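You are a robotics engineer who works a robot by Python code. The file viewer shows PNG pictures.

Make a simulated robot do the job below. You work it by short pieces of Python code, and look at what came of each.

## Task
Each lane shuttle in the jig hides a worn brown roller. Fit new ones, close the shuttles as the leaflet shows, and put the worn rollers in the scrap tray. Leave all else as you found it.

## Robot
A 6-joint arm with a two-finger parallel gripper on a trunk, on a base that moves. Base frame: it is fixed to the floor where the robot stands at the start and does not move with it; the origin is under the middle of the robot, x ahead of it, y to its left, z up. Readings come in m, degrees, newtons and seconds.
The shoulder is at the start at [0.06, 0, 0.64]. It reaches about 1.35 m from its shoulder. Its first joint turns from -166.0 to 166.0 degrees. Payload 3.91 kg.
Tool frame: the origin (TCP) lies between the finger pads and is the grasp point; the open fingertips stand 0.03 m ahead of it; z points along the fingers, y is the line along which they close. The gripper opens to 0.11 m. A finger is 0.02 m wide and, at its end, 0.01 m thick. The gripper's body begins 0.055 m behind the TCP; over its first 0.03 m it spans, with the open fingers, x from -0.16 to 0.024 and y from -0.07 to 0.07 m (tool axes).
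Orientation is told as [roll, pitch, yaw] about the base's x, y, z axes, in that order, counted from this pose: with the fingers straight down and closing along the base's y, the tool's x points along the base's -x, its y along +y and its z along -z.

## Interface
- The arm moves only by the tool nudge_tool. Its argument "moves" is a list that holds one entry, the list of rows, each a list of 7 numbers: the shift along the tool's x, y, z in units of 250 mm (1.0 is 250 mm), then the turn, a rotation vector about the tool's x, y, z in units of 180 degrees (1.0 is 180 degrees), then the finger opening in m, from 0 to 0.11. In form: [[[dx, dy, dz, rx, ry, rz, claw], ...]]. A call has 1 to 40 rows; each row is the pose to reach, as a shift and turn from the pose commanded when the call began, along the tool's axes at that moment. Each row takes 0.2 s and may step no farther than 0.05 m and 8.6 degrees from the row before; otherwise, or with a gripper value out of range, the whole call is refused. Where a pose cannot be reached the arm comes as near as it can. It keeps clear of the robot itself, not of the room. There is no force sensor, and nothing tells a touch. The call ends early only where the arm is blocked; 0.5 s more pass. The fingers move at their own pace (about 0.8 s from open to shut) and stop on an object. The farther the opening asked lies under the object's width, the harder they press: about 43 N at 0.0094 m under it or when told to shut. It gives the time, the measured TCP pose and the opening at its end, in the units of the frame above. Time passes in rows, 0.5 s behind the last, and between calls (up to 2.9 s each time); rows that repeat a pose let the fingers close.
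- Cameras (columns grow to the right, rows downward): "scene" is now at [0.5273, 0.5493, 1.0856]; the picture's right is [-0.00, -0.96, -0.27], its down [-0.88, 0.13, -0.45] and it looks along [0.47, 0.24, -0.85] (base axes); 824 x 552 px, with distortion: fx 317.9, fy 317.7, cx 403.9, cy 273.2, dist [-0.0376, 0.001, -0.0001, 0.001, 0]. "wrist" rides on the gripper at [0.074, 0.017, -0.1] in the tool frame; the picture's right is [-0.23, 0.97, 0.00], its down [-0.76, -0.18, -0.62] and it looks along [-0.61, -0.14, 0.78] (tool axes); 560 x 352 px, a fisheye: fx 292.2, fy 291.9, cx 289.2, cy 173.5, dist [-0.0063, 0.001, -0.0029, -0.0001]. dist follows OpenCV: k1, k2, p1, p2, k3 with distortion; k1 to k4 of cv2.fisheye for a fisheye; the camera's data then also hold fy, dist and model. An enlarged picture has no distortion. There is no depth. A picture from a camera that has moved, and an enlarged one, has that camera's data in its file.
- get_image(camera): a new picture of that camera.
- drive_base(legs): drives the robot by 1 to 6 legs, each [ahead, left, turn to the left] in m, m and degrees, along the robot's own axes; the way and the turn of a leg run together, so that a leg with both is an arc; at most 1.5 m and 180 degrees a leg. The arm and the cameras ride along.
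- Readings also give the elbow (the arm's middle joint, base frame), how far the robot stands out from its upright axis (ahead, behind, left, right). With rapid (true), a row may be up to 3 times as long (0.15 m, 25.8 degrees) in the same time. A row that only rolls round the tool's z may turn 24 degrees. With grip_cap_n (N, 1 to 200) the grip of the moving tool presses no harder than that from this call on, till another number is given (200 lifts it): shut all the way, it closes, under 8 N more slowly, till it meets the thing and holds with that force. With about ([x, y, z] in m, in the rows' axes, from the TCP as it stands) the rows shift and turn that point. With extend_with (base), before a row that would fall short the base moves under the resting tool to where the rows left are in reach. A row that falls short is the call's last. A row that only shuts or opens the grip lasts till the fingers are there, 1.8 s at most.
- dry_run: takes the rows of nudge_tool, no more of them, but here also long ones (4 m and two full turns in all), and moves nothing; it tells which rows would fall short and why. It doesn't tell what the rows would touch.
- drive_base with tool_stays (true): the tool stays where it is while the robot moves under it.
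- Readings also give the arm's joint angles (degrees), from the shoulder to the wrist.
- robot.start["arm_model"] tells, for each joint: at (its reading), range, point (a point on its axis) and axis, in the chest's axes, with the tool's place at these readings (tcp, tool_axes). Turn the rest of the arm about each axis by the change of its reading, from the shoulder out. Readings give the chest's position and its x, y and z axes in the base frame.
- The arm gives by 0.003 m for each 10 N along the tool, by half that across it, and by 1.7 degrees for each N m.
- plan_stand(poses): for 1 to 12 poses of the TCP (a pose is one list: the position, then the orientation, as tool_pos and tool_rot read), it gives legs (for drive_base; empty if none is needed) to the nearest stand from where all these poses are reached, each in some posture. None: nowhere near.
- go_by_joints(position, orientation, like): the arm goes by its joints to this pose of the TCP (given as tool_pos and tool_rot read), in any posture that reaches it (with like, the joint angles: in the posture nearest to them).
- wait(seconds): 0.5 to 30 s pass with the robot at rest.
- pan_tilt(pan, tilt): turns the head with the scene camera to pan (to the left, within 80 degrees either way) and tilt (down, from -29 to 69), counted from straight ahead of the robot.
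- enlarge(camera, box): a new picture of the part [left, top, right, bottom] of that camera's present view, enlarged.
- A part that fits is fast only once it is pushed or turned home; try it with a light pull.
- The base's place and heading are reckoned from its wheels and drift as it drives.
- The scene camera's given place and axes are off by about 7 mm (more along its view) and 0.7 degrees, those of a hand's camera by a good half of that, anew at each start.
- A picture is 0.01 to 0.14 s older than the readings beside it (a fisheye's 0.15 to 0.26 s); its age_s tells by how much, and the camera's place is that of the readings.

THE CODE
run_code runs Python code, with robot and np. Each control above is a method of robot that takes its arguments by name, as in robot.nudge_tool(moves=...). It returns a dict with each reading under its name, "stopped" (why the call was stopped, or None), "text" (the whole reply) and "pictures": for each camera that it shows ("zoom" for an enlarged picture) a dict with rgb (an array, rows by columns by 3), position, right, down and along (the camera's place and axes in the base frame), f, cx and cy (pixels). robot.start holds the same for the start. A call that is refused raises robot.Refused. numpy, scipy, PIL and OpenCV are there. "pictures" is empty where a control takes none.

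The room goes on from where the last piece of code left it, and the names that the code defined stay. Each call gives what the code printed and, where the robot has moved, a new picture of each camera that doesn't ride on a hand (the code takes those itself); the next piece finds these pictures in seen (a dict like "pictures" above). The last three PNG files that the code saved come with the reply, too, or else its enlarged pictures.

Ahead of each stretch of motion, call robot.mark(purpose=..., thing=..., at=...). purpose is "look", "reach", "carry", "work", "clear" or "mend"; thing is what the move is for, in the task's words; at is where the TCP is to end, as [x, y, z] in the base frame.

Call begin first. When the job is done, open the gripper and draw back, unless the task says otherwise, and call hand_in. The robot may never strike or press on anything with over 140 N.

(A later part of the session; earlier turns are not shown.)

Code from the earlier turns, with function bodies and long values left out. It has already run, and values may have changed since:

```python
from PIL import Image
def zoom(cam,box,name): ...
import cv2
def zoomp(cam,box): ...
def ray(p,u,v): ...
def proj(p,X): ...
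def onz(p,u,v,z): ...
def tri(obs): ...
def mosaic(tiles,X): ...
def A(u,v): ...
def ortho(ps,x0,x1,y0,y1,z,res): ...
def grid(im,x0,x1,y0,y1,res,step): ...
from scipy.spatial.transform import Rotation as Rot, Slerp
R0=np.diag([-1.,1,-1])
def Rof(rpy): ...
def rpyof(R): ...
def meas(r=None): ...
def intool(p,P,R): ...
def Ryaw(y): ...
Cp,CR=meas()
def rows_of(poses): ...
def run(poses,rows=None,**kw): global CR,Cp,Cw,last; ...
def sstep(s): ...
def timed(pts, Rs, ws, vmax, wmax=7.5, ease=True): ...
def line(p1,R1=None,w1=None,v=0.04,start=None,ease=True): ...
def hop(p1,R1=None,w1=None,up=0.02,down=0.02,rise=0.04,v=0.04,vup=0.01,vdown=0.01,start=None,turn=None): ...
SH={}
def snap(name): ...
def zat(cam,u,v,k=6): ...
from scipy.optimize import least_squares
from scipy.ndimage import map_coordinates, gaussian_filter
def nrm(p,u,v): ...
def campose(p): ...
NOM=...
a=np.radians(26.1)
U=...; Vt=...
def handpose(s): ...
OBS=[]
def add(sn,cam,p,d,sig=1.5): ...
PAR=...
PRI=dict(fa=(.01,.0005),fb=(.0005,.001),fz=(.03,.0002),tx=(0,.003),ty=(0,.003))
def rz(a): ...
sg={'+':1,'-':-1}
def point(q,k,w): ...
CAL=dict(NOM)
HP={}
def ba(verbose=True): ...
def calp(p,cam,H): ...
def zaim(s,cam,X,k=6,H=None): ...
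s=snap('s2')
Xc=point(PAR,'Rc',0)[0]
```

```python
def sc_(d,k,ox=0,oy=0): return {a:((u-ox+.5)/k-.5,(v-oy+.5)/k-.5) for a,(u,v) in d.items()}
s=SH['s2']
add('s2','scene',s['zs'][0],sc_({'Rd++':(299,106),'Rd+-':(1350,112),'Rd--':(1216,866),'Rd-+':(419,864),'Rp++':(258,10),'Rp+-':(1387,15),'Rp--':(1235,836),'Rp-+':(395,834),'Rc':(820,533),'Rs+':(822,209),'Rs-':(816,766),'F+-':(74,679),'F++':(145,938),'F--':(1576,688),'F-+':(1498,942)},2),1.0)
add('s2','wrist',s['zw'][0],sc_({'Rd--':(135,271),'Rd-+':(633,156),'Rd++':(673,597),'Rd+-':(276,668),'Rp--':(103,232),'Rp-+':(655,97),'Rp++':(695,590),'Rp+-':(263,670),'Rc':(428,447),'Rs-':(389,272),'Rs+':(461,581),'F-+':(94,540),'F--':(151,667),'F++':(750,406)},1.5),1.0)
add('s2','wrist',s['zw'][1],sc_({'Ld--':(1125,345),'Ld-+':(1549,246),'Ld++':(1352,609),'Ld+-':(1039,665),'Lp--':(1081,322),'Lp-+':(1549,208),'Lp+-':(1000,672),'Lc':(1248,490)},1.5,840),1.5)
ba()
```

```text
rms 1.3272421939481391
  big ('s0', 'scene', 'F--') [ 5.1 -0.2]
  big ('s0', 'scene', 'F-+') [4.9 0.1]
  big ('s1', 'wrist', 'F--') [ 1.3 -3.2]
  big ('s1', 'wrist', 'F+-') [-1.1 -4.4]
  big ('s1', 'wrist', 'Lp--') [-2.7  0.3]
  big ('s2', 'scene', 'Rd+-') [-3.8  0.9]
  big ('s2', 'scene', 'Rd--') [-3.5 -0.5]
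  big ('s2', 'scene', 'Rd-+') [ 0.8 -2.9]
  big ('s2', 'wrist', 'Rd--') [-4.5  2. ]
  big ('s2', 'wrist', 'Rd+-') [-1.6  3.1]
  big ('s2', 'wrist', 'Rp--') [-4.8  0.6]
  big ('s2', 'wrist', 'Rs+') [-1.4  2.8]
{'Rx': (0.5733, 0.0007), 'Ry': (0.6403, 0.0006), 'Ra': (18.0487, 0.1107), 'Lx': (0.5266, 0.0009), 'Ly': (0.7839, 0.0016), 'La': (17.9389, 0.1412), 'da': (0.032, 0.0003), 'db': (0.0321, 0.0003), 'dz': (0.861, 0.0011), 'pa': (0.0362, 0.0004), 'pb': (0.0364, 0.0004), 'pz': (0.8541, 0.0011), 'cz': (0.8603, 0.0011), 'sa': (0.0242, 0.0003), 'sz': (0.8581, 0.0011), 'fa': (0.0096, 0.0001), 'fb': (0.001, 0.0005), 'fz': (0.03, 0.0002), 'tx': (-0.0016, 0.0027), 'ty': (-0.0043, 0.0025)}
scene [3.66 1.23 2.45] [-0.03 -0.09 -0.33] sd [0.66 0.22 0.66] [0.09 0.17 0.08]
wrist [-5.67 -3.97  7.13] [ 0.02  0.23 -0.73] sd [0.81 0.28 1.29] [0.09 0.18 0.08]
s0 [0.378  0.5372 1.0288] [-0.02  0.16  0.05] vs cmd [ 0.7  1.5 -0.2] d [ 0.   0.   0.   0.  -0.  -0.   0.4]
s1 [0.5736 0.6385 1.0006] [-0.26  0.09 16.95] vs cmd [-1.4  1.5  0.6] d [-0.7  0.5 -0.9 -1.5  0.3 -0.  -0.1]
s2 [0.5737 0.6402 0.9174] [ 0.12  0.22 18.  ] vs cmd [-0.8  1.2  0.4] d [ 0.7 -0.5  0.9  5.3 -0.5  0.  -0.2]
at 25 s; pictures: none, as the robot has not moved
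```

```python
for S in 'RL':
    for k,sd in (('dx',.001),('dy',.001),('da',1.0)): PAR[S+k]=0.; PRI[S+k]=(0,sd)
for cam in ('scene','wrist'):
    for k,sd in (('f',.01),('k',.01),('asp',.003)): PAR[cam+k]=0.; PRI[cam+k]=(0,sd)
def point(q,k,w):
    if k[0]=='F': return np.array([sg[k[2]]*q['fa'],sg[k[1]]*(w/2+q['fb']),q['fz']]),True
    if k[0] in 'RL':
        S=k[0]; t=k[1]
        if t in 'dp': l=np.array([sg[k[2]]*q[t+'a'],sg[k[3]]*q[t+'b'],q[t+'z']])
        elif t=='c': l=[0,0,q['cz']]
        elif t=='s': l=[sg[k[2]]*q['sa'],0,q['sz']]
        if t=='d': l=rz(q[S+'da'])@l+[q[S+'dx'],q[S+'dy'],0]
        X=rz(q[S+'a'])@l+[q[S+'x'],q[S+'y'],0]
        X[2]+=q['tx']*(X[0]-.55)+q['ty']*(X[1]-.7)
        return X,False
    return np.array([q[k+'x'],q[k+'y'],q[k+'z']]),False
def fixn(q,cam,d):
    n=d[...,:2]/d[...,2:3]; r2=(n**2).sum(-1,keepdims=True)
    return n*(1+q[cam+'f']+q[cam+'k']*r2)*np.array([1,1+q[cam+'asp']])
def ba(verbose=True):
    sn=sorted({o[0] for o in OBS}); keys=list(PAR); nk=len(keys); H0={k:handpose(SH[k]) for k in sn}
    def unpack(x):
        q=dict(zip(keys,x[:nk])); c={}; h={}
        for i,cam in enumerate(['scene','wrist']):
            y=x[nk+6*i:nk+6*i+6]; c[cam]=(NOM[cam][0]+y[:3],Rot.from_rotvec(y[3:]).as_matrix()@NOM[cam][1])
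        for i,k in enumerate(sn):
            y=x[nk+12+8*i:nk+20+8*i]; h[k]=(H0[k][0]+y[:3],Rot.from_rotvec(y[3:6]).as_matrix()@H0[k][1],SH[k]['w']+y[6],y[7])
        return q,c,h
    def res(x):
        q,c,h=unpack(x); r=[]
        for k,cam,n,d,sig in OBS:
            X,inh=point(q,n,h[k][2])
            if not inh: X=h[k][1].T@(X-h[k][0])
            else: X[1]+=h[k][3]
            Y=c[cam][1].T@(X-c[cam][0]); r+=list((Y[:2]/Y[2]-fixn(q,cam,d))/sig)
        r+=list(x[nk:nk+12]/np.array([.007]*3+[.012]*3+[.004]*3+[.007]*3))
        r+=list(x[nk+12:]/np.tile([.0007]*3+[.0015]*3+[.0002,.0003],len(sn)))
        r+=[(q[k]-m)/sd for k,(m,sd) in PRI.items()]
        return np.array(r)
    x0=np.r_[[PAR[k] for k in keys],np.zeros(12+8*len(sn))]
    so=least_squares(res,x0,x_scale='jac'); so=least_squares(res,so.x,x_scale='jac',loss='soft_l1',f_scale=1.5)
    q,c,h=unpack(so.x); PAR.update(q); CAL.update(c); HP.update(h)
    sd=np.sqrt(np.diag(np.linalg.pinv(so.jac.T@so.jac,rcond=1e-18)))
    rr=so.fun[:2*len(OBS)].reshape(-1,2); print('rms',np.sqrt((rr**2).mean()))
    for o,e in zip(OBS,rr):
        if np.abs(e).max()>2.5: print('  big',o[:3],np.round(e,1))
    if verbose:
        print(' '.join('%s=%.4f(%.4f)'%(k,q[k],sd[i]) for i,k in enumerate(keys)))
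        for i,cam in enumerate(['scene','wrist']): print(cam,np.round(so.x[nk+6*i:nk+6*i+3]*1000,2),np.round(np.degrees(so.x[nk+6*i+3:nk+6*i+6]),2),'sd',np.round(sd[nk+6*i:nk+6*i+3]*1000,2),np.round(np.degrees(sd[nk+6*i+3:nk+6*i+6]),2))
        for i,k in enumerate(sn): print(k,np.round(h[k][0],4),np.round(rpyof(h[k][1]),2),'vs cmd',np.round((h[k][0]-SH[k]['Cp'])*1000,1),'d',np.round(so.x[nk+12+8*i:nk+20+8*i]*1000,1))
ba()
```

```text
rms 1.2202593903843963
  big ('s0', 'wrist', 'F-+') [ 4.1 -1.1]
  big ('s0', 'wrist', 'F--') [ 2.6 -1.4]
  big ('s1', 'wrist', 'F--') [ 0.7 -2.7]
  big ('s1', 'wrist', 'F+-') [-1.2 -4.4]
  big ('s1', 'wrist', 'Lp--') [-2.8  0.2]
  big ('s2', 'scene', 'Rd+-') [-4.   0.8]
  big ('s2', 'scene', 'Rd--') [-4.  -0.5]
  big ('s2', 'wrist', 'Rd--') [-4.5  2. ]
  big ('s2', 'wrist', 'Rd+-') [-1.7  3.1]
  big ('s2', 'wrist', 'Rp--') [-5.1  0.5]
Rx=0.5733(0.0007) Ry=0.6402(0.0006) Ra=18.0463(0.1209) Lx=0.5263(0.0009) Ly=0.7845(0.0015) La=18.0042(0.1819) da=0.0322(0.0003) db=0.0322(0.0003) dz=0.8608(0.0010) pa=0.0364(0.0003) pb=0.0366(0.0003) pz=0.8538(0.0010) cz=0.8599(0.0010) sa=0.0243(0.0002) sz=0.8578(0.0010) fa=0.0096(0.0001) fb=0.0012(0.0004) fz=0.0300(0.0002) tx=-0.0030(0.0031) ty=-0.0029(0.0024) Rdx=0.0001(0.0001) Rdy=0.0000(0.0001) Rda=-0.0948(0.1106) Ldx=0.0001(0.0001) Ldy=-0.0002(0.0002) Lda=-0.1068(0.1918) scenef=-0.0027(0.0046) scenek=0.0014(0.0022) sceneasp=-0.0002(0.0026) wristf=-0.0069(0.0052) wristk=0.0024(0.0018) wristasp=-0.0005(0.0025)
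scene [3.27 1.14 1.94] [-0.04 -0.11 -0.33] sd [0.6  0.33 0.64] [0.1  0.19 0.1 ]
wrist [-4.96 -3.61  5.83] [ 0.06  0.3  -0.64] sd [0.87 0.38 1.34] [0.12 0.25 0.09]
s0 [0.378  0.5372 1.0288] [-0.02  0.16  0.05] vs cmd [ 0.7  1.5 -0.2] d [ 0.  -0.   0.   0.  -0.   0.   0.2  0.3]
s1 [0.5736 0.6384 1.0008] [-0.25  0.11 16.98] vs cmd [-1.4  1.4  0.8] d [-0.6  0.4 -0.7 -1.5  0.8  0.4 -0.  -0.1]
s2 [0.5737 0.6403 0.9172] [ 0.    0.22 17.97] vs cmd [-0.8  1.3  0.2] d [ 0.6 -0.4  0.7  3.3 -1.2 -0.4 -0.2 -0.1]
at 25 s; pictures: none, as the robot has not moved
```

```python
def campx(p,d):
    M=np.stack([p['right'],p['down'],p['along']]); return proj(p,p['position']+d@M)
def predray(sn,cam,n):
    h=HP[sn]; X,inh=point(PAR,n,h[2])
    if not inh: X=h[1].T@(X-h[0])
    else: X[1]+=h[3]
    return unfix(cam,CAL[cam][1].T@(X-CAL[cam][0]))
def unfix(cam,Y):
    n=Y[...,:2]/Y[...,2:3]; m=n.copy()
    for _ in range(4): m=m+(n-fixn(PAR,cam,np.concatenate([m,np.ones_like(m[...,:1])],-1)))
    return np.concatenate([m,np.ones_like(m[...,:1])],-1)
def montage(sel,r=14,k=6,cols=9):
    ims=[]
    for sn,cam,n,d,sig in sel:
        for p in SH[sn]['zs' if cam=='scene' else 'zw']:
            uv=campx(p,d); h,w=p['rgb'].shape[:2]
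            if 0<=uv[0]<w and 0<=uv[1]<h and abs(round(sig*p['f']*2)-sig*p['f']*2)<1e-3: break
        pr=campx(p,predray(sn,cam,n))
        M=np.array([[k,0,r*k-uv[0]*k],[0,k,r*k-uv[1]*k]],float)
        im=cv2.warpAffine(p['rgb'],M,(2*r*k,2*r*k),flags=cv2.INTER_CUBIC)
        im=(255*(im/255.)**0.7).astype(np.uint8)
        cv2.circle(im,(r*k,r*k),2,(255,0,0),-1); c=(pr-uv)*k+r*k; cv2.circle(im,(int(c[0]),int(c[1])),2,(0,255,0),-1)
        cv2.putText(im,sn+cam[0]+' '+n,(2,12),0,0.45,(255,255,0),1); ims.append(im)
    while len(ims)%cols: ims.append(np.zeros_like(ims[0]))
    return np.vstack([np.hstack(ims[i:i+cols]) for i in range(0,len(ims),cols)])
Image.fromarray(montage([o for o in OBS if o[2][0]=='R'])).save('a.png')
```

```text
at 25 s; pictures: a.png
```

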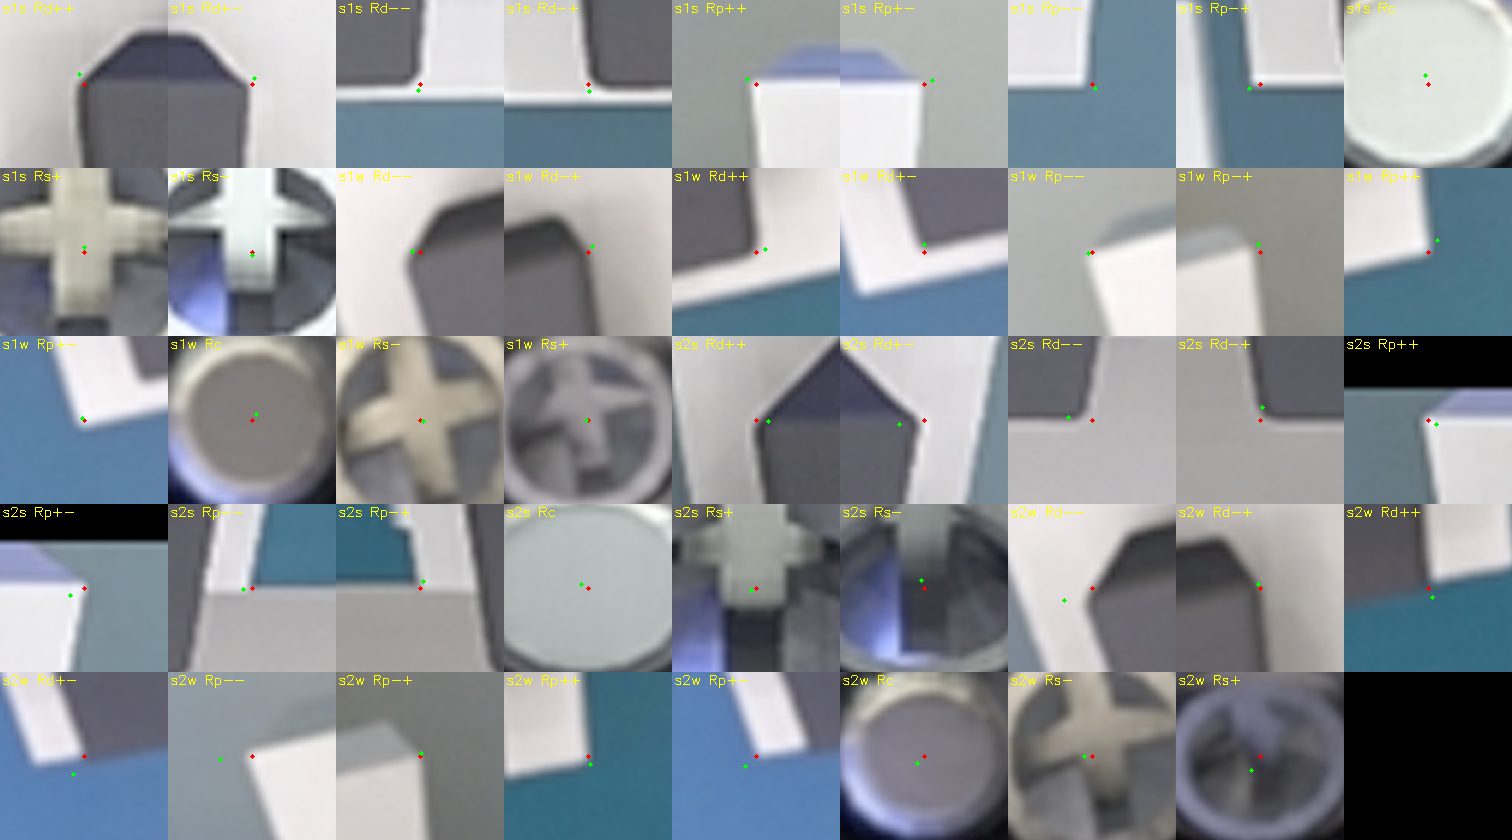

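```python
OBS_all=list(OBS)
OBS[:]=[o for o in OBS_all if o[2][0]!='F']
ba()
def tri_h(obs):
    A=np.zeros((3,3)); b=np.zeros(3); L=[]
    for cam,d in obs:
        n=np.r_[fixn(PAR,cam,d),1]; dd=CAL[cam][1]@n; dd/=np.linalg.norm(dd); M=np.eye(3)-np.outer(dd,dd); A+=M; b+=M@CAL[cam][0]; L.append((M,CAL[cam][0]))
    X=np.linalg.solve(A,b); return X,2*np.linalg.norm(L[0][0]@(X-L[0][1]))
for sn in ('s0','s1','s2'):
    for n in ('F+-','F++','F--','F-+'):
        o=[(a[1],a[3]) for a in OBS_all if a[0]==sn and a[2]==n]
        if len(o)==2: X,g=tri_h(o); print(sn,n,np.round(X*1000,2),round(g*1000,2))
```

```text
rms 0.5237274732187951
Rx=0.5726(0.0038) Ry=0.6423(0.0037) Ra=17.3867(0.3721) Lx=0.5264(0.0039) Ly=0.7905(0.0041) La=17.1332(0.3980) da=0.0328(0.0004) db=0.0329(0.0004) dz=0.8597(0.0042) pa=0.0371(0.0004) pb=0.0372(0.0004) pz=0.8526(0.0043) cz=0.8589(0.0042) sa=0.0248(0.0003) sz=0.8567(0.0042) fa=0.0100(0.0005) fb=0.0005(0.0010) fz=0.0300(0.0002) tx=-0.0004(0.0028) ty=-0.0012(0.0028) Rdx=0.0000(0.0001) Rdy=-0.0000(0.0001) Rda=-0.1137(0.0922) Ldx=0.0000(0.0001) Ldy=-0.0002(0.0002) Lda=-0.1276(0.1860) scenef=0.0166(0.0051) scenek=0.0006(0.0021) sceneasp=0.0014(0.0027) wristf=-0.0228(0.0057) wristk=-0.0050(0.0017) wristasp=-0.0017(0.0026)
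scene [3.99 2.68 2.75] [-0.07 -0.37  0.38] sd [3.87 3.66 3.71] [0.19 0.21 0.37]
wrist [-1.07 -1.25 -0.97] [-0.29  0.31 -0.11] sd [3.63 3.6  3.58] [0.19 0.25 0.36]
s1 [0.5733 0.6381 1.0015] [-0.19  0.09 16.96] vs cmd [-1.7  1.1  1.5] d [-0.9  0.1  0.  -0.5  0.8  0.1 -0.  -0. ]
s2 [0.574  0.6406 0.9165] [-0.13  0.3  17.99] vs cmd [-0.5  1.6 -0.5] d [ 0.9 -0.1 -0.   0.7 -0.5 -0.1  0.   0. ]
s0 F+- [-10.61  59.51  29.51] 1.15
s0 F++ [ 9.51 60.36 30.26] 0.84
s0 F-- [ -8.67 -55.58  29.75] 2.64
s0 F-+ [ 11.17 -55.69  30.01] 2.82
s1 F+- [-10.79  46.56  29.03] 1.54
s1 F++ [ 9.61 47.3  30.19] 0.72
s1 F-- [ -9.15 -43.09  29.34] 2.39
s1 F-+ [ 10.82 -43.43  30.26] 2.07
s2 F++ [ 9.55 42.38 30.05] 0.62
s2 F-- [ -9.15 -38.35  29.44] 2.15
s2 F-+ [ 10.67 -38.57  30.05] 2.06
at 25 s; pictures: none, as the robot has not moved
```

```python
for cam in ('scene','wrist'):
    for k,sd in (('cx',.02),('cy',.02)): PAR[cam+k]=0.; PRI[cam+k]=(0,sd)
    PRI[cam+'f']=(0,.03); PRI[cam+'k']=(0,.02)
def fixn(q,cam,d):
    n=d[...,:2]/d[...,2:3]
    if cam=='wrist':
        r=np.sqrt((n**2).sum(-1,keepdims=True))+1e-12; m=n/r*np.arctan(r)+np.array([q[cam+'cx'],q[cam+'cy']])
        m=m*(1+q[cam+'f']+q[cam+'k']*(m**2).sum(-1,keepdims=True))*np.array([1,1+q[cam+'asp']])
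        t=np.sqrt((m**2).sum(-1,keepdims=True))+1e-12; return m/t*np.tan(t)
    n=n+np.array([q[cam+'cx'],q[cam+'cy']]); r2=(n**2).sum(-1,keepdims=True)
    return n*(1+q[cam+'f']+q[cam+'k']*r2)*np.array([1,1+q[cam+'asp']])
OBS[:]=OBS_all
ba()
def fingers_check():
  for sn in SH:
    for n in ('F+-','F++','F--','F-+'):
        o=[(a[1],a[3]) for a in OBS if a[0]==sn and a[2]==n]
        if len(o)==2: X,g=tri_h(o); print(sn,n,np.round(X*1000,2),round(g*1000,2))
fingers_check()
```

```text
rms 1.1314254634782952
  big ('s1', 'wrist', 'F+-') [-1.5 -4.7]
  big ('s1', 'wrist', 'Lp--') [-2.8  0.1]
  big ('s2', 'scene', 'Rd+-') [-4.1  1.4]
  big ('s2', 'scene', 'Rd--') [-3.5 -0.7]
  big ('s2', 'scene', 'Rp+-') [-2.6  2. ]
  big ('s2', 'wrist', 'Rd--') [-3.8  1.8]
  big ('s2', 'wrist', 'Rd+-') [-2.   3.3]
  big ('s2', 'wrist', 'Rp--') [-4.5  0.3]
Rx=0.5734(0.0008) Ry=0.6408(0.0006) Ra=18.1129(0.1226) Lx=0.5265(0.0010) Ly=0.7841(0.0014) La=17.9803(0.1951) da=0.0319(0.0003) db=0.0320(0.0003) dz=0.8606(0.0009) pa=0.0361(0.0003) pb=0.0363(0.0003) pz=0.8536(0.0010) cz=0.8597(0.0009) sa=0.0241(0.0002) sz=0.8576(0.0009) fa=0.0096(0.0001) fb=0.0009(0.0004) fz=0.0300(0.0002) tx=-0.0026(0.0030) ty=-0.0012(0.0024) Rdx=0.0001(0.0001) Rdy=-0.0000(0.0001) Rda=-0.0910(0.1116) Ldx=0.0001(0.0001) Ldy=-0.0002(0.0002) Lda=-0.1244(0.1939) scenef=-0.0050(0.0058) scenek=0.0079(0.0027) sceneasp=0.0007(0.0028) wristf=-0.0189(0.0073) wristk=0.0060(0.0027) wristasp=-0.0006(0.0027) scenecx=-0.0146(0.0039) scenecy=-0.0116(0.0078) wristcx=0.0055(0.0077) wristcy=-0.0072(0.0072)
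scene [4.25 0.77 2.17] [ 0.27  0.09 -0.63] sd [0.73 0.36 0.65] [0.13 0.25 0.13]
wrist [-4.67 -4.94  4.71] [-0.15  0.16 -0.68] sd [0.96 0.52 1.42] [0.33 0.32 0.24]
s0 [0.378  0.5372 1.0288] [-0.02  0.16  0.05] vs cmd [ 0.7  1.5 -0.2] d [ 0.  -0.   0.   0.   0.   0.   0.2  0.2]
s1 [0.5736 0.6381 1.0009] [-0.3   0.13 16.96] vs cmd [-1.4  1.1  0.9] d [-0.7  0.1 -0.6 -2.4  0.9  0.1 -0.  -0.1]
s2 [0.5738 0.6405 0.9171] [-0.    0.22 17.99] vs cmd [-0.7  1.5  0.1] d [ 0.7 -0.1  0.6  3.2 -1.2 -0.  -0.1 -0.1]
s0 F+- [-9.81 56.1  29.65] 0.07
s0 F++ [ 9.66 56.54 30.15] 0.11
s0 F-- [ -9.58 -55.96  29.92] 0.24
s0 F-+ [  9.69 -56.11  29.93] 0.53
s1 F+- [-10.08  43.56  29.27] 0.71
s1 F++ [ 9.66 43.91 30.14] 0.01
s1 F-- [ -9.77 -43.82  29.61] 0.38
s1 F-+ [  9.61 -44.21  30.22] 0.19
s2 F++ [ 9.57 39.15 30.01] 0.02
s2 F-- [ -9.67 -39.21  29.74] 0.31
s2 F-+ [  9.56 -39.49  30.04] 0.33
at 25 s; pictures: none, as the robot has not moved
```

```python
def regis(p,z):
    h,w=z['rgb'].shape[:2]; U,V=np.meshgrid(np.arange(w),np.arange(h))
    d=((U-z['cx'])/z['f'])[...,None]*z['right']+((V-z['cy'])/z['f'])[...,None]*z['down']+z['along']
    uv=proj(p,p['position']+d).astype(np.float32)
    a=cv2.remap(cv2.cvtColor(p['rgb'],cv2.COLOR_RGB2GRAY),uv[...,0],uv[...,1],cv2.INTER_CUBIC).astype(np.float32)
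    b=cv2.GaussianBlur(cv2.cvtColor(z['rgb'],cv2.COLOR_RGB2GRAY).astype(np.float32),(0,0),z['f']/p['f']*0.6)
    m=((uv[...,0]>1)&(uv[...,1]>1)&(uv[...,0]<p['rgb'].shape[1]-2)&(uv[...,1]<p['rgb'].shape[0]-2)).astype(np.uint8)
    cc,Wm=cv2.findTransformECC(b,a,np.eye(2,3,dtype=np.float32),cv2.MOTION_AFFINE,(3,100,1e-6),m,3)
    c=np.array([w/2,h/2,1]); return round(cc,3),np.round(Wm[:,:2].ravel(),4),np.round(Wm@c-c[:2],2)
for sn in SH:
    for cam,key in (('scene','zs'),('wrist','zw')):
        for z in SH[sn][key]:
            try: print(sn,cam,round(z['f']),z['cx'],z['cy'],regis(SH[sn][cam],z), np.abs(z['along']-SH[sn][cam]['along']).max())
            except Exception as e: print(sn,cam,'fail')
```

```text
s0 scene 1726 1799.1 -361.6 (0.975, array([ 1.0082,  0.0022, -0.0035,  1.003 ], dtype=float32), array([-5.33,  0.51])) 9.999999999999983e-05
s0 scene 1738 -1030.6 -364.5 (0.986, array([ 1.0107e+00, -6.0000e-04,  1.0000e-03,  1.0080e+00], dtype=float32), array([ 0.46, -0.69])) 9.999999999999983e-05
s0 wrist 1454 895.0 319.8 (0.994, array([ 1.0113, -0.002 , -0.0136,  0.9953], dtype=float32), array([-5.02, -1.47])) 0.00019999999999997797
s0 wrist 1256 -403.6 550.5 (0.983, array([1.0017e+00, 3.1000e-03, 7.0000e-04, 1.0004e+00], dtype=float32), array([-1.54, -1.84])) 0.00019999999999997797
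s1 scene 1136 430.4 452.7 (0.98, array([ 9.984e-01, -7.000e-04,  5.000e-04,  9.998e-01], dtype=float32), array([-1.16, -0.84])) 0.0
s1 scene 1035 1303.5 428.7 (0.989, array([9.987e-01, 7.000e-04, 5.000e-04, 9.981e-01], dtype=float32), array([-1.32, -0.42])) 0.0
s1 scene 1781 1564.5 -369.5 (0.995, array([ 0.9979, -0.0032,  0.0019,  1.0056], dtype=float32), array([-1.55, -0.93])) 0.0
s1 scene 1797 -751.9 -373.1 (0.996, array([1.0093e+00, 5.8000e-03, 4.0000e-04, 1.0041e+00], dtype=float32), array([ 0.24, -1.12])) 0.0
s1 wrist 1076 267.3 743.9 (0.978, array([ 0.9948, -0.0011,  0.0015,  0.9975], dtype=float32), array([-2.24, -1.7 ])) 0.0
s1 wrist 656 -256.5 644.4 (0.993, array([ 9.961e-01, -1.900e-03, -8.000e-04,  9.977e-01], dtype=float32), array([-0.84, -0.92])) 0.0
s1 wrist 1530 788.2 420.3 (0.995, array([ 0.9974, -0.0106,  0.0036,  1.0108], dtype=float32), array([-3.82, -1.27])) 0.0
s1 wrist 1416 -264.1 622.4 (0.99, array([ 1.0034, -0.0014,  0.0012,  1.0102], dtype=float32), array([-1.92, -2.  ])) 0.0
s2 scene 714 403.2 147.5 (0.995, array([ 9.998e-01, -1.000e-04, -3.000e-04,  9.983e-01], dtype=float32), array([-0.62, -0.26])) 0.0
s2 wrist 758 274.0 481.9 (0.986, array([ 9.983e-01, -8.000e-04,  1.000e-03,  9.976e-01], dtype=float32), array([-1.58, -1.17])) 0.0
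s2 wrist 471 -227.1 542.6 (0.992, array([ 9.961e-01, -1.500e-03,  4.000e-04,  9.993e-01], dtype=float32), array([-0.66, -0.6 ])) 0.0
at 25 s; pictures: none, as the robot has not moved
```

```python
old=SH.pop('s2')
s=snap('s2'); print(handpose(s)[0],rpyof(handpose(s)[1]), handpose(old)[0])
s['zs']=[zaim(old,'scene',Xc,2.3)]; s['zw']=[zaim(old,'wrist',Xc,3),zaim(old,'wrist',point(PAR,'Lc',0)[0],4)]
def shift(a,b):
    a=cv2.cvtColor(a['rgb'],cv2.COLOR_RGB2GRAY).astype(np.float32); b=cv2.cvtColor(b['rgb'],cv2.COLOR_RGB2GRAY).astype(np.float32)
    cc,Wm=cv2.findTransformECC(a,b,np.eye(2,3,dtype=np.float32),cv2.MOTION_AFFINE,(3,100,1e-6),None,3); c=np.array([a.shape[1]/2,a.shape[0]/2,1]); return cc,np.round(Wm[:,:2].ravel(),4),Wm@c-c[:2]
for k in ('zs','zw'):
    for a,b in zip(old[k],s[k]): print(k,a['cx'],b['cx'],a['cy'],b['cy'],shift(a,b))
Image.fromarray(np.hstack([z['rgb'] for z in s['zw']])).resize((1680,840),Image.BICUBIC).save('b.png')
```

```text
s2 wrist cam in tool [ 0.075   0.0171 -0.1003]
[0.57304409 0.64064669 0.91650406] [-0.15755053  0.34444878 17.99614997] [0.57304409 0.64064669 0.91650406]
zs 403.2 410.2 147.5 154.3 (0.9994038948127131, array([ 1.0005, -0.    , -0.    ,  1.0005], dtype=float32), array([7.02404965, 6.92645809]))
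zw 274.0 270.6 481.9 485.1 (0.9993748912917032, array([ 9.988e-01, -0.000e+00,  1.000e-04,  9.989e-01], dtype=float32), array([-3.38503496,  3.40387007]))
zw -227.1 -224.4 542.6 548.5 (0.9994545058007064, array([ 0.9874,  0.    , -0.    ,  0.9874], dtype=float32), array([-3.74374594,  9.1321405 ]))
at 25 s; pictures: b.png
```

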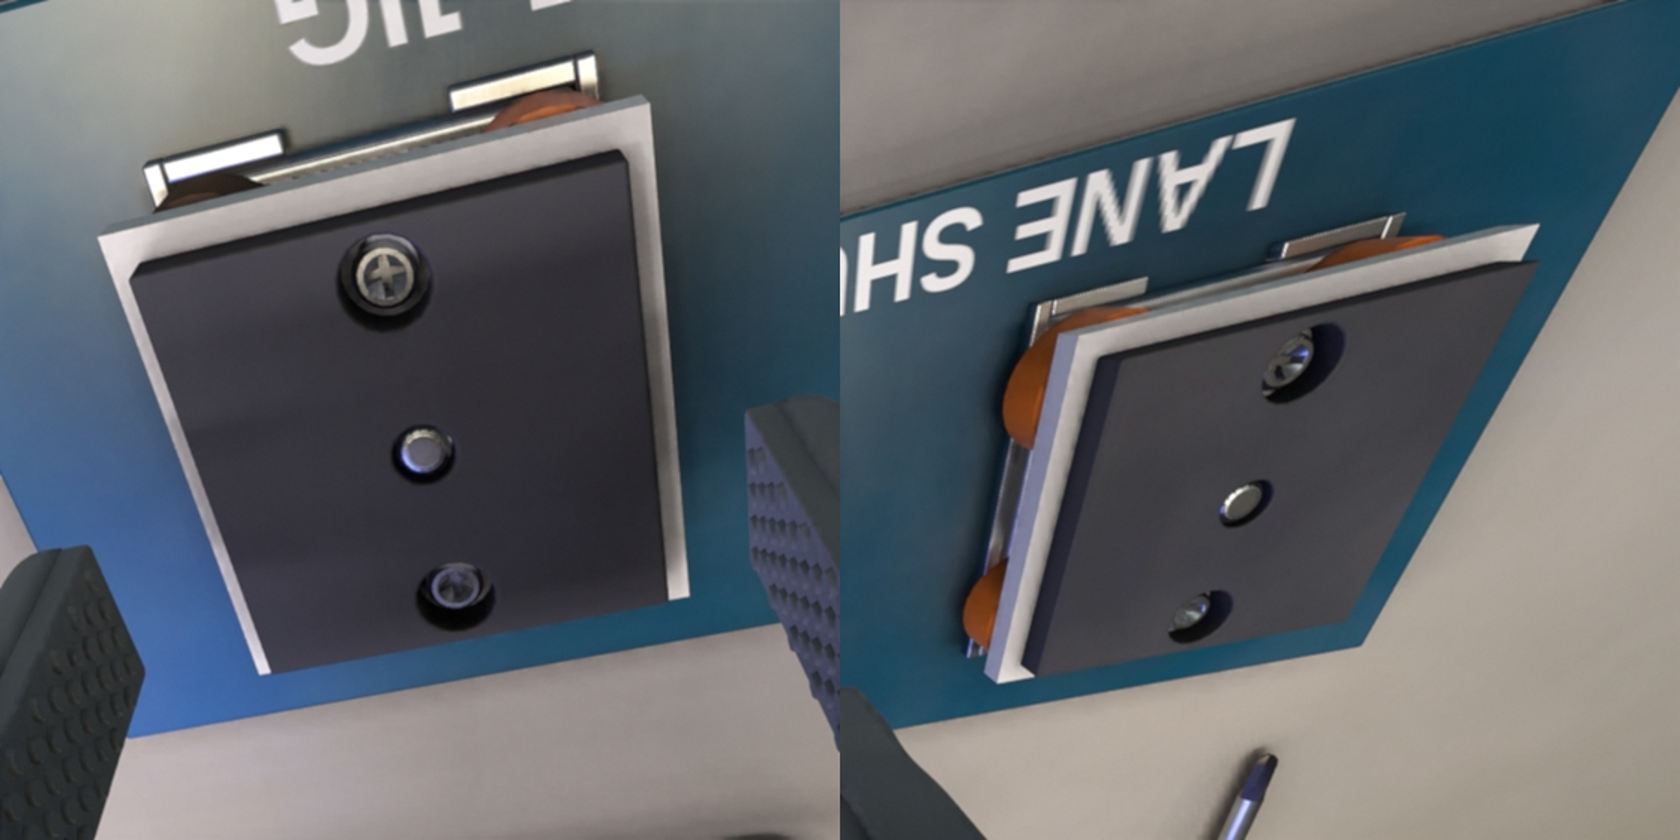

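```python
last=robot.wait(seconds=0.5)
s=snap('s2'); print(handpose(s)[0],rpyof(handpose(s)[1]), handpose(old)[0],last['tool_pos'],last['width'])
s['zs']=[zaim(old,'scene',Xc,2.3)]; s['zw']=[zaim(old,'wrist',Xc,3),zaim(old,'wrist',point(PAR,'Lc',0)[0],4)]
def carry(a,b,d):
    pts=np.array(list(d.values()),np.float32); g=np.array([campx(b,nrm(a,*p)) for p in pts],np.float32)
    A=cv2.cvtColor(a['rgb'],cv2.COLOR_RGB2GRAY); B=cv2.cvtColor(b['rgb'],cv2.COLOR_RGB2GRAY)
    n,st,er=cv2.calcOpticalFlowPyrLK(A,B,pts.reshape(-1,1,2),g.reshape(-1,1,2).copy(),winSize=(21,21),maxLevel=2,flags=cv2.OPTFLOW_USE_INITIAL_FLOW)
    n=n.reshape(-1,2); print({k:tuple(np.round(x,1).tolist()) for k,x in zip(d,n-g)}); return dict(zip(d,map(tuple,n)))
OBS[:]=[o for o in OBS_all if o[0]!='s2']
add('s2','scene',s['zs'][0],carry(old['zs'][0],s['zs'][0],sc_({'Rd++':(299,106),'Rd+-':(1349,112),'Rd--':(1215,865),'Rd-+':(420,864),'Rp++':(257,10),'Rp+-':(1387,15),'Rp--':(1234,837),'Rp-+':(395,835),'Rc':(820,532),'Rs+':(822,209),'Rs-':(816,765),'F+-':(74,679),'F++':(145,938),'F--':(1576,688),'F-+':(1498,942)},2)),1.0)
add('s2','wrist',s['zw'][0],carry(old['zw'][0],s['zw'][0],sc_({'Rd--':(133,272),'Rd-+':(633,156),'Rd++':(673,596),'Rd+-':(276,668),'Rp--':(102,232),'Rp-+':(655,97),'Rp++':(695,591),'Rp+-':(264,670),'Rc':(428,447),'Rs-':(389,272),'Rs+':(461,581),'F-+':(94,540),'F--':(151,667),'F++':(750,406)},1.5)),1.0)
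add('s2','wrist',s['zw'][1],carry(old['zw'][1],s['zw'][1],sc_({'Ld--':(1125,345),'Ld-+':(1549,246),'Ld++':(1352,609),'Ld+-':(1039,665),'Lp--':(1081,322),'Lp-+':(1549,208),'Lp+-':(1000,672),'Lc':(1248,490)},1.5,840)),1.5)
OBS[:]=[o for o in OBS if o[0]!='s0' and not (o[1]=='wrist' and o[2]=='F+-')]
ba(); fingers_check()
```

```text
s2 wrist cam in tool [ 0.0751  0.017  -0.1003]
[0.57276148 0.64045788 0.91681778] [-0.152947    0.33266153 17.99399217] [0.57304409 0.64064669 0.91650406] [0.574, 0.6408, 0.9167] 0.0767
{'Rd++': (0.6000000238418579, -3.200000047683716), 'Rd+-': (-0.699999988079071, -3.200000047683716), 'Rd--': (-0.4000000059604645, -2.9000000953674316), 'Rd-+': (0.30000001192092896, -3.0), 'Rp++': (0.6000000238418579, -2.799999952316284), 'Rp+-': (-0.699999988079071, -3.0999999046325684), 'Rp--': (-0.4000000059604645, -2.4000000953674316), 'Rp-+': (0.30000001192092896, -2.299999952316284), 'Rc': (-1.7999999523162842, -2.799999952316284), 'Rs+': (-0.0, -3.200000047683716), 'Rs-': (-0.20000000298023224, -2.700000047683716), 'F+-': (-0.20000000298023224, -0.10000000149011612), 'F++': (-0.0, -0.0), 'F--': (0.10000000149011612, 0.10000000149011612), 'F-+': (0.10000000149011612, 0.20000000298023224)}
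{'Rd--': (-4.300000190734863, 5.400000095367432), 'Rd-+': (-0.20000000298023224, 4.5), 'Rd++': (0.10000000149011612, 6.099999904632568), 'Rd+-': (-2.5999999046325684, 6.199999809265137), 'Rp--': (-4.300000190734863, 5.199999809265137), 'Rp-+': (-0.20000000298023224, 4.599999904632568), 'Rp++': (0.10000000149011612, 6.199999809265137), 'Rp+-': (-2.5, 6.199999809265137), 'Rc': (-2.0, 6.099999904632568), 'Rs-': (-2.200000047683716, 5.099999904632568), 'Rs+': (-1.2999999523162842, 6.5), 'F-+': (0.10000000149011612, -0.5), 'F--': (0.20000000298023224, -0.0), 'F++': (0.10000000149011612, 0.699999988079071)}
{'Ld--': (6.300000190734863, 1.100000023841858), 'Ld-+': (8.600000381469727, 1.2999999523162842), 'Ld++': (-27.200000762939453, 21.200000762939453), 'Ld+-': (1.7999999523162842, 3.4000000953674316), 'Lp--': (4.800000190734863, 2.700000047683716), 'Lp-+': (8.600000381469727, 1.399999976158142), 'Lp+-': (3.0, 3.200000047683716), 'Lc': (4.5, 3.4000000953674316)}
rms 1.8895603253395064
  big ('s2', 'wrist', 'Ld++') [ 20.5 -11.1]
Rx=0.5736(0.0007) Ry=0.6405(0.0006) Ra=17.9173(0.1282) Lx=0.5263(0.0009) Ly=0.7865(0.0017) La=17.8623(0.1966) da=0.0325(0.0004) db=0.0325(0.0004) dz=0.8606(0.0009) pa=0.0368(0.0004) pb=0.0368(0.0004) pz=0.8537(0.0010) cz=0.8598(0.0009) sa=0.0245(0.0003) sz=0.8576(0.0009) fa=0.0097(0.0001) fb=0.0015(0.0005) fz=0.0300(0.0002) tx=-0.0016(0.0027) ty=-0.0006(0.0022) Rdx=0.0000(0.0001) Rdy=-0.0001(0.0001) Rda=-0.0612(0.0894) Ldx=0.0001(0.0001) Ldy=-0.0001(0.0002) Lda=-0.2325(0.1953) scenef=0.0002(0.0054) scenek=-0.0010(0.0026) sceneasp=0.0007(0.0027) wristf=0.0025(0.0072) wristk=0.0002(0.0027) wristasp=-0.0000(0.0025) scenecx=-0.0022(0.0038) scenecy=0.0019(0.0071) wristcx=-0.0012(0.0072) wristcy=0.0008(0.0068)
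scene [2.57 0.77 1.43] [-0.14 -0.18 -0.2 ] sd [0.84 0.36 0.71] [0.14 0.23 0.14]
wrist [-5.   -3.61  6.19] [-0.12  0.2  -0.62] sd [0.98 0.52 1.46] [0.32 0.32 0.23]
s1 [0.5739 0.638  1.0016] [-0.17  0.08 16.97] vs cmd [-1.1  1.   1.6] d [-0.4  0.   0.1 -0.   0.6  0.4  0.1  0. ]
s2 [0.5732 0.6404 0.9167] [-0.16  0.29 17.97] vs cmd [-1.3  1.4 -0.3] d [ 0.4 -0.  -0.1  0.1 -0.8 -0.4 -0.1 -0. ]
s1 F++ [ 9.8  44.69 30.06] 0.05
s1 F-- [ -9.9  -44.43  29.64] 0.22
s1 F-+ [  9.8  -44.71  30.29] 0.06
s2 F++ [ 9.64 39.84 29.86] 0.05
s2 F-- [ -9.81 -39.73  29.75] 0.03
s2 F-+ [  9.8  -39.92  30.13] 0.07
at 25 s; pictures: scene, 088_zoom.png, 089_zoom.png, 090_zoom.png
```

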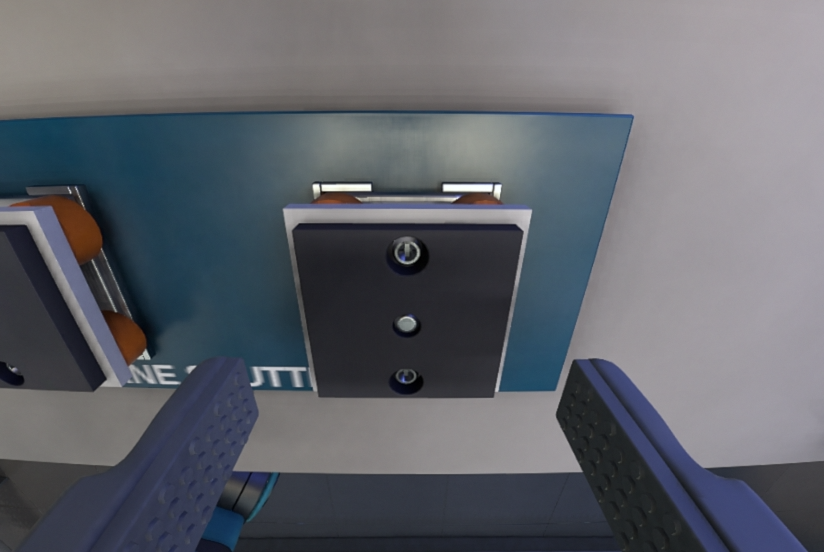

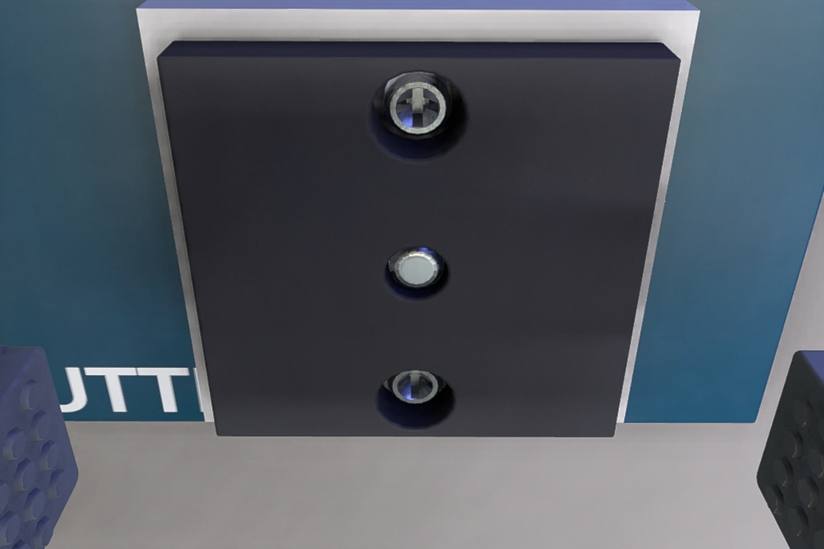

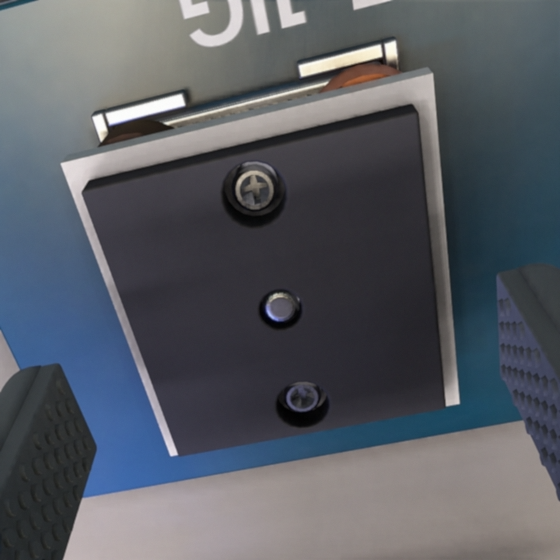

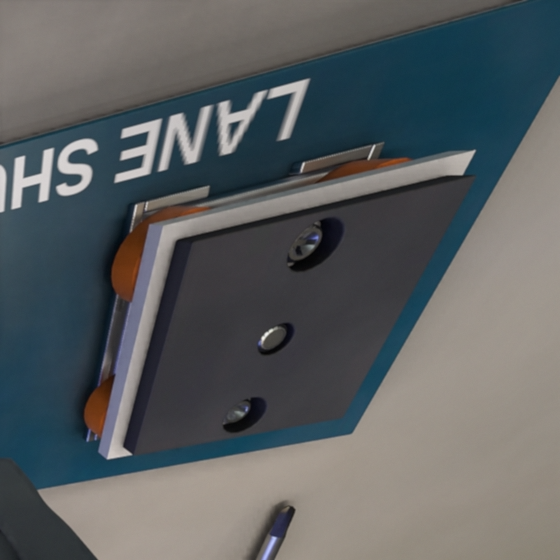

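```python
OBS[:]=[o for o in OBS if not (o[0]=='s2' and o[2]=='Ld++')]
for cam in ('scene','wrist'):
    for k in ('f','k','asp','cx','cy'): PAR[cam+k]=0.; PRI[cam+k]=(0,1e-4)
ba()
def fixn(q,cam,d): return d[...,:2]/d[...,2:3]
def rest(name):
    global last
    last=robot.wait(seconds=0.5); P,R=meas()
    s=SH[name]=dict(P=P,R=R,Cp=Cp.copy(),CR=CR.copy(),w=last['width'],J=last['joint angles'],scene=robot.get_image(camera='scene')['pictures']['scene'],wrist=robot.get_image(camera='wrist')['pictures']['wrist'],zs=[],zw=[])
    H=handpose(s); s['H']=H
    print(name,'hand',np.round(H[0],4),np.round(rpyof(H[1]),2),'vs cmd',np.round((H[0]-Cp)*1000,1),'read',last['tool_pos'],'w',last['width'])
    return s
def show(name,ps,k=1.0):
    ims=[p['rgb'] if isinstance(p,dict) else p for p in ps]; h=max(i.shape[0] for i in ims)
    im=np.hstack([np.pad(i,((0,h-i.shape[0]),(0,0),(0,0))) for i in ims])
    if k!=1: im=cv2.resize(im,None,fx=k,fy=k,interpolation=cv2.INTER_CUBIC)
    Image.fromarray(im).save(name)
def tilt_fix(yaw,roll=0.16,pitch=-0.25): return Rof([roll,pitch,yaw])
tgt=np.array([PAR['Rx'],PAR['Ry'],PAR['pz']+0.0013+0.03])+(SH['s2']['Cp']-HP['s2'][0])
robot.mark(purpose="reach",thing="right shuttle's pad",at=tgt.tolist())
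run(line(tgt,tilt_fix(18.15),v=0.012))
s=rest('s3')
s['zs']=[zaim(s,'scene',Xc,1.7)]; s['zw']=[zaim(s,'wrist',Xc,2.6)]
show('a.png',s['zs']+s['zw'],1.2)
```

```text
rms 0.5377883515878994
Rx=0.5736(0.0006) Ry=0.6404(0.0006) Ra=17.9300(0.1235) Lx=0.5264(0.0008) Ly=0.7863(0.0016) La=17.8356(0.1817) da=0.0325(0.0003) db=0.0325(0.0003) dz=0.8606(0.0009) pa=0.0367(0.0004) pb=0.0368(0.0004) pz=0.8537(0.0009) cz=0.8598(0.0009) sa=0.0245(0.0003) sz=0.8576(0.0009) fa=0.0097(0.0001) fb=0.0015(0.0004) fz=0.0300(0.0002) tx=-0.0009(0.0025) ty=-0.0004(0.0019) Rdx=0.0000(0.0001) Rdy=-0.0001(0.0001) Rda=-0.0619(0.0896) Ldx=0.0000(0.0001) Ldy=-0.0001(0.0002) Lda=-0.1450(0.1920) scenef=-0.0000(0.0001) scenek=-0.0000(0.0001) sceneasp=-0.0000(0.0001) wristf=0.0000(0.0001) wristk=0.0000(0.0001) wristasp=-0.0000(0.0001) scenecx=-0.0000(0.0001) scenecy=-0.0000(0.0001) wristcx=0.0000(0.0001) wristcy=0.0000(0.0001)
scene [2.7  0.93 1.48] [-0.15 -0.11 -0.19] sd [0.66 0.31 0.66] [0.1  0.16 0.09]
wrist [-4.96 -3.61  5.78] [-0.06  0.24 -0.59] sd [0.82 0.36 1.29] [0.1  0.17 0.09]
s1 [0.5738 0.6381 1.0016] [-0.2   0.08 16.99] vs cmd [-1.2  1.1  1.6] d [-0.4  0.1  0.1 -0.5  0.6  0.6  0.1  0. ]
s2 [0.5732 0.6403 0.9167] [-0.13  0.29 17.96] vs cmd [-1.3  1.3 -0.3] d [ 0.4 -0.1 -0.1  0.6 -0.6 -0.6 -0.1 -0. ]
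t 26.7 stop None pos [0.573, 0.6416, 0.8861] rot [-0.1, -0.3, 17.8] w 0.0767 err mm [-1.9  2.5  0.8] deg [-0.23 -0.13 -0.35] J [14.5, -6.7, 0.0, 116.5, 0.1, 69.9, -32.5]
s3 hand [0.5739 0.6422 0.8859] [-0.09 -0.15 17.92] vs cmd [-1.   3.1  0.6] read [0.573, 0.6416, 0.8862] w 0.0767
at 27 s; pictures: scene, a.png
```

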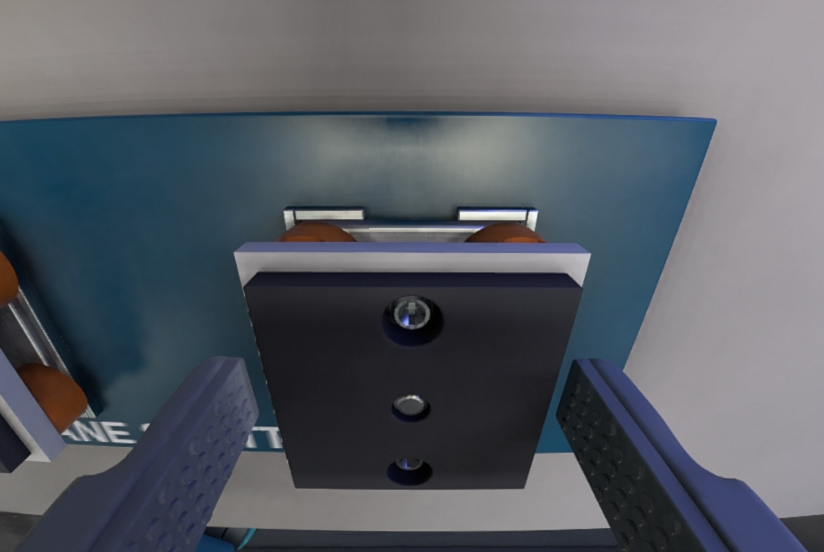

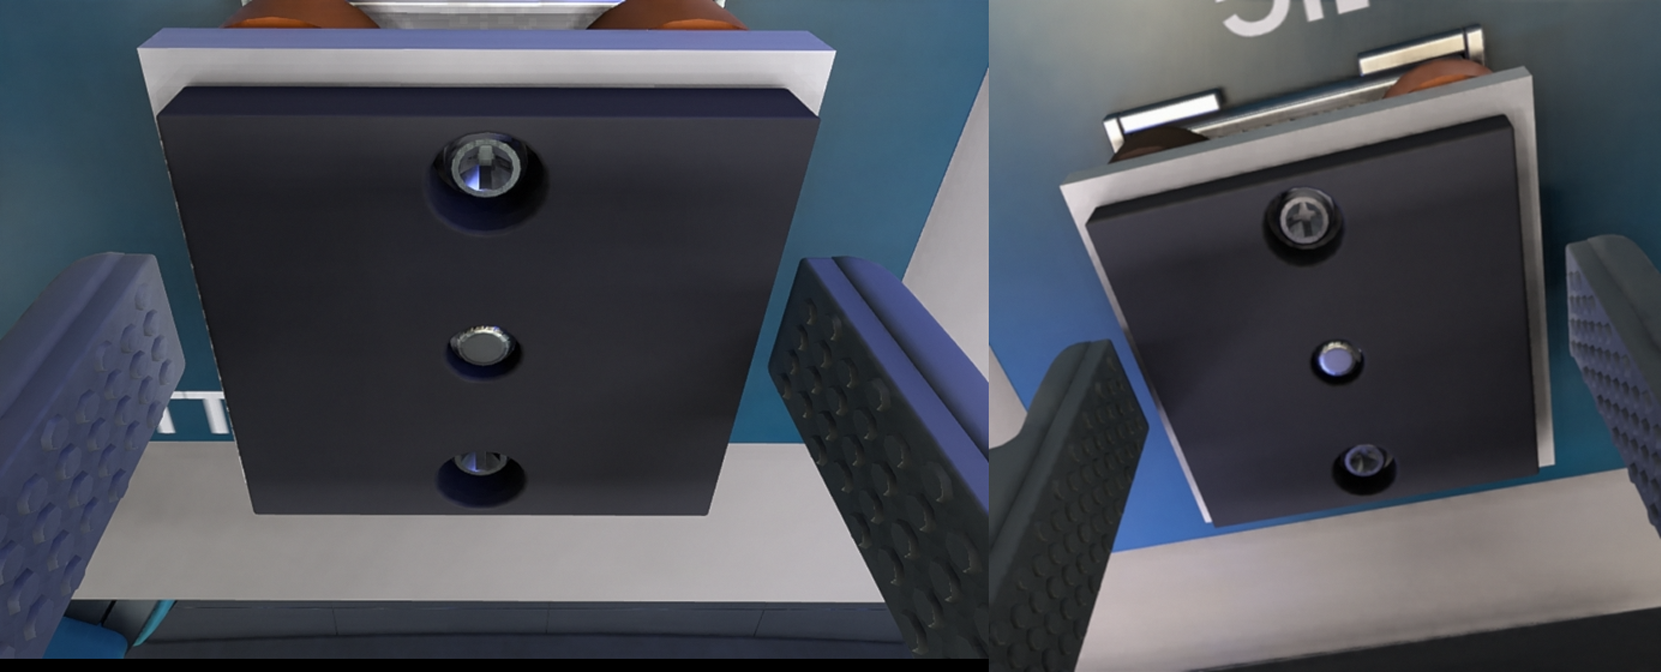

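```python
I3=(np.zeros(3),np.eye(3))
def seg(a,b,n=14,t0=0.06,t1=0.94):
    a=np.array(a,float); b=np.array(b,float); t=np.linspace(t0,t1,n)[:,None]; d=(b-a)/np.linalg.norm(b-a)
    return a+(b-a)*t, np.tile(d,(n,1))
def circ(c,r,a0=0,a1=360,n=24):
    t=np.radians(np.linspace(a0,a1,n,endpoint=(a1-a0)<360)); return np.array(c,float)+r*np.stack([np.cos(t),np.sin(t),0*t],1), np.stack([-np.sin(t),np.cos(t),0*t],1)
def efit(model,x0,sd,views,ranges=(10,5,2.5),draw=None,k=1.0,quiet=False,minq=2.0):
    # model(x)-> list of (pts,tangents,cams) in hand frame ; views: list of (cam,picture)
    x0=np.array(x0,float); sd=np.array(sd,float); x=x0.copy()
    cps=[(c,calp(p,c,I3),gaussian_filter(p['rgb'].astype(np.float32),(0.8,0.8,0))) for c,p in views]
    def pts(x,c):
        m=[e for e in model(x) if c[0] in e[2]]
        if not m: return np.zeros((0,3)),np.zeros((0,3))
        return np.vstack([e[0] for e in m]),np.vstack([e[1] for e in m])
    for R_ in ranges:
        ms=[]
        for c,p,im in cps:
            X,T=pts(x,c)
            if not len(X): ms.append(None); continue
            uv=proj(p,X); t=proj(p,X+T*1e-4)-uv; t/=np.linalg.norm(t,axis=1,keepdims=True); n=np.stack([-t[:,1],t[:,0]],1)
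            o=np.arange(-R_-1,R_+1.01,0.25); g=0
            for sft in (-2,-1,0,1,2):
                q=uv[:,None]+n[:,None]*o[None,:,None]+t[:,None]*sft
                g=g+np.stack([map_coordinates(im[...,j],[q[...,1],q[...,0]],order=1,mode='nearest') for j in range(3)],-1)/5
            G=np.linalg.norm(g[:,4:]-g[:,:-4],axis=-1)/np.sqrt(3); oo=o[2:-2]
            pk=(G[:,1:-1]>=G[:,:-2])&(G[:,1:-1]>G[:,2:]); Gs=np.sqrt(G[:,1:-1])*pk*np.exp(-0.5*(oo[1:-1]/R_/0.8)**2)
            j=Gs.argmax(1)+1; ii=np.arange(len(X)); a,b,cc=G[ii,j-1],G[ii,j],G[ii,j+1]
            off=oo[j]+0.25*0.5*(a-cc)/np.minimum(a-2*b+cc,-1e-6); h,w=im.shape[:2]
            ok=(Gs.max(1)>0)&(b>minq)&(uv[:,0]>3)&(uv[:,1]>3)&(uv[:,0]<w-4)&(uv[:,1]<h-4)
            ms.append((uv+n*off[:,None],n,ok))
        def res(y):
            r=[]
            for (c,p,im),m in zip(cps,ms):
                if m is not None: r.append((((proj(p,pts(x0+y*sd,c)[0])-m[0])*m[1]).sum(1))[m[2]])
            return np.r_[np.concatenate(r),y*0.7]
        so=least_squares(res,(x-x0)/sd,loss='cauchy',f_scale=max(0.7,R_/5)); x=x0+so.x*sd
    r=so.fun[:-len(x)]
    if not quiet: print('  efit n',len(r),'inl',int((abs(r)<1).sum()),'med',round(float(np.median(abs(r))),2))
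    if draw:
        out=[]
        for (c,p,im),m in zip(cps,ms):
            o=cv2.resize(p['rgb'],None,fx=k,fy=k,interpolation=cv2.INTER_CUBIC); o=(255*(o/255.)**0.8).astype(np.uint8)
            if m is not None:
                uv=proj(p,pts(x,c)[0])
                for a,b,n,ok in zip(uv,*m):
                    good=ok and abs((a-b)@n)<1.2
                    cv2.circle(o,tuple(np.round(((a+.5)*k-.5)*8).astype(int).tolist()),10,(0,255,0) if good else (255,0,0),-1,cv2.LINE_AA,3)
            out.append(o)
        show(draw,out)
    return x
def posed(x,R,prims):
    M=Rot.from_rotvec(x[3:6]).as_matrix()@R
    return [(P@M.T+x[:3],T@M.T,c) for P,T,c in prims]
def sq(h,z,spec,n=14):
    # spec: side -> (cams,t0,t1); sides +u,-u,+v,-v ; t runs along +v / +u
    E={'+u':([h,-h,z],[h,h,z]),'-u':([-h,-h,z],[-h,h,z]),'+v':([-h,h,z],[h,h,z]),'-v':([-h,-h,z],[h,-h,z])}
    return [(*seg(*E[k.strip('_')],n,*(v[1:] if len(v)>1 else (0.06,0.94))),v[0]) for k,v in spec.items()]
def views(s): return [('scene',z) for z in s['zs']]+[('wrist',z) for z in s['zw']]
def fitobj(s,prims,Pw,Rw,H=None,sd=(.002,.002,.002,.01,.01,.01),**kw):
    H=H or s['H']; p0=H[1].T@(np.array(Pw)-H[0]); R=H[1].T@Rw
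    x=efit(lambda x:posed(x,R,prims),np.r_[p0,0,0,0],sd,views(s),**kw)
    Rh=Rot.from_rotvec(x[3:]).as_matrix()@R
    return x[:3],Rh
def eul(R): return np.round(Rot.from_matrix(R).as_euler('xyz',degrees=True),2)
DA,PA,DT=PAR['da'],PAR['pa'],PAR['dz']-PAR['pz']
closed=sq(DA,DT,{'+u':('sw',),'-u':('s',),'+v':('sw',),'-v':('sw',)})+sq(DA,0,{'+u':('s',),'-u':('w',)})+sq(PA,0,{'+u':('s',),'-u':('w',),'+v':('w',),'-v':('w',)})
SR=np.array([PAR['Rx'],PAR['Ry'],PAR['pz']]); RR=rz(PAR['Ra']); SL=np.array([PAR['Lx'],PAR['Ly'],PAR['pz']]); RL=rz(PAR['La'])
def handfrom(o,Pw,Rw):
    R=Rw@o[1].T; return Pw-R@o[0],R
o=fitobj(s,closed,SR,RR,draw='a.png'); Ht=handfrom(o,SR,RR)
print(np.round(o[0]*1000,2),eul(R0@o[1]),'hand',np.round(Ht[0],4),np.round(rpyof(Ht[1]),2),'vs cmd',np.round((Ht[0]-Cp)*1000,1))
```

```text
efit n 182 inl 146 med 0.4
[-0.18 -0.69 30.45] [ 0.02  0.21 -0.01] hand [0.5731 0.641  0.8841] [-0.02 -0.21 17.94] vs cmd [-1.8  1.9 -1.1]
at 27 s; pictures: a.png
```

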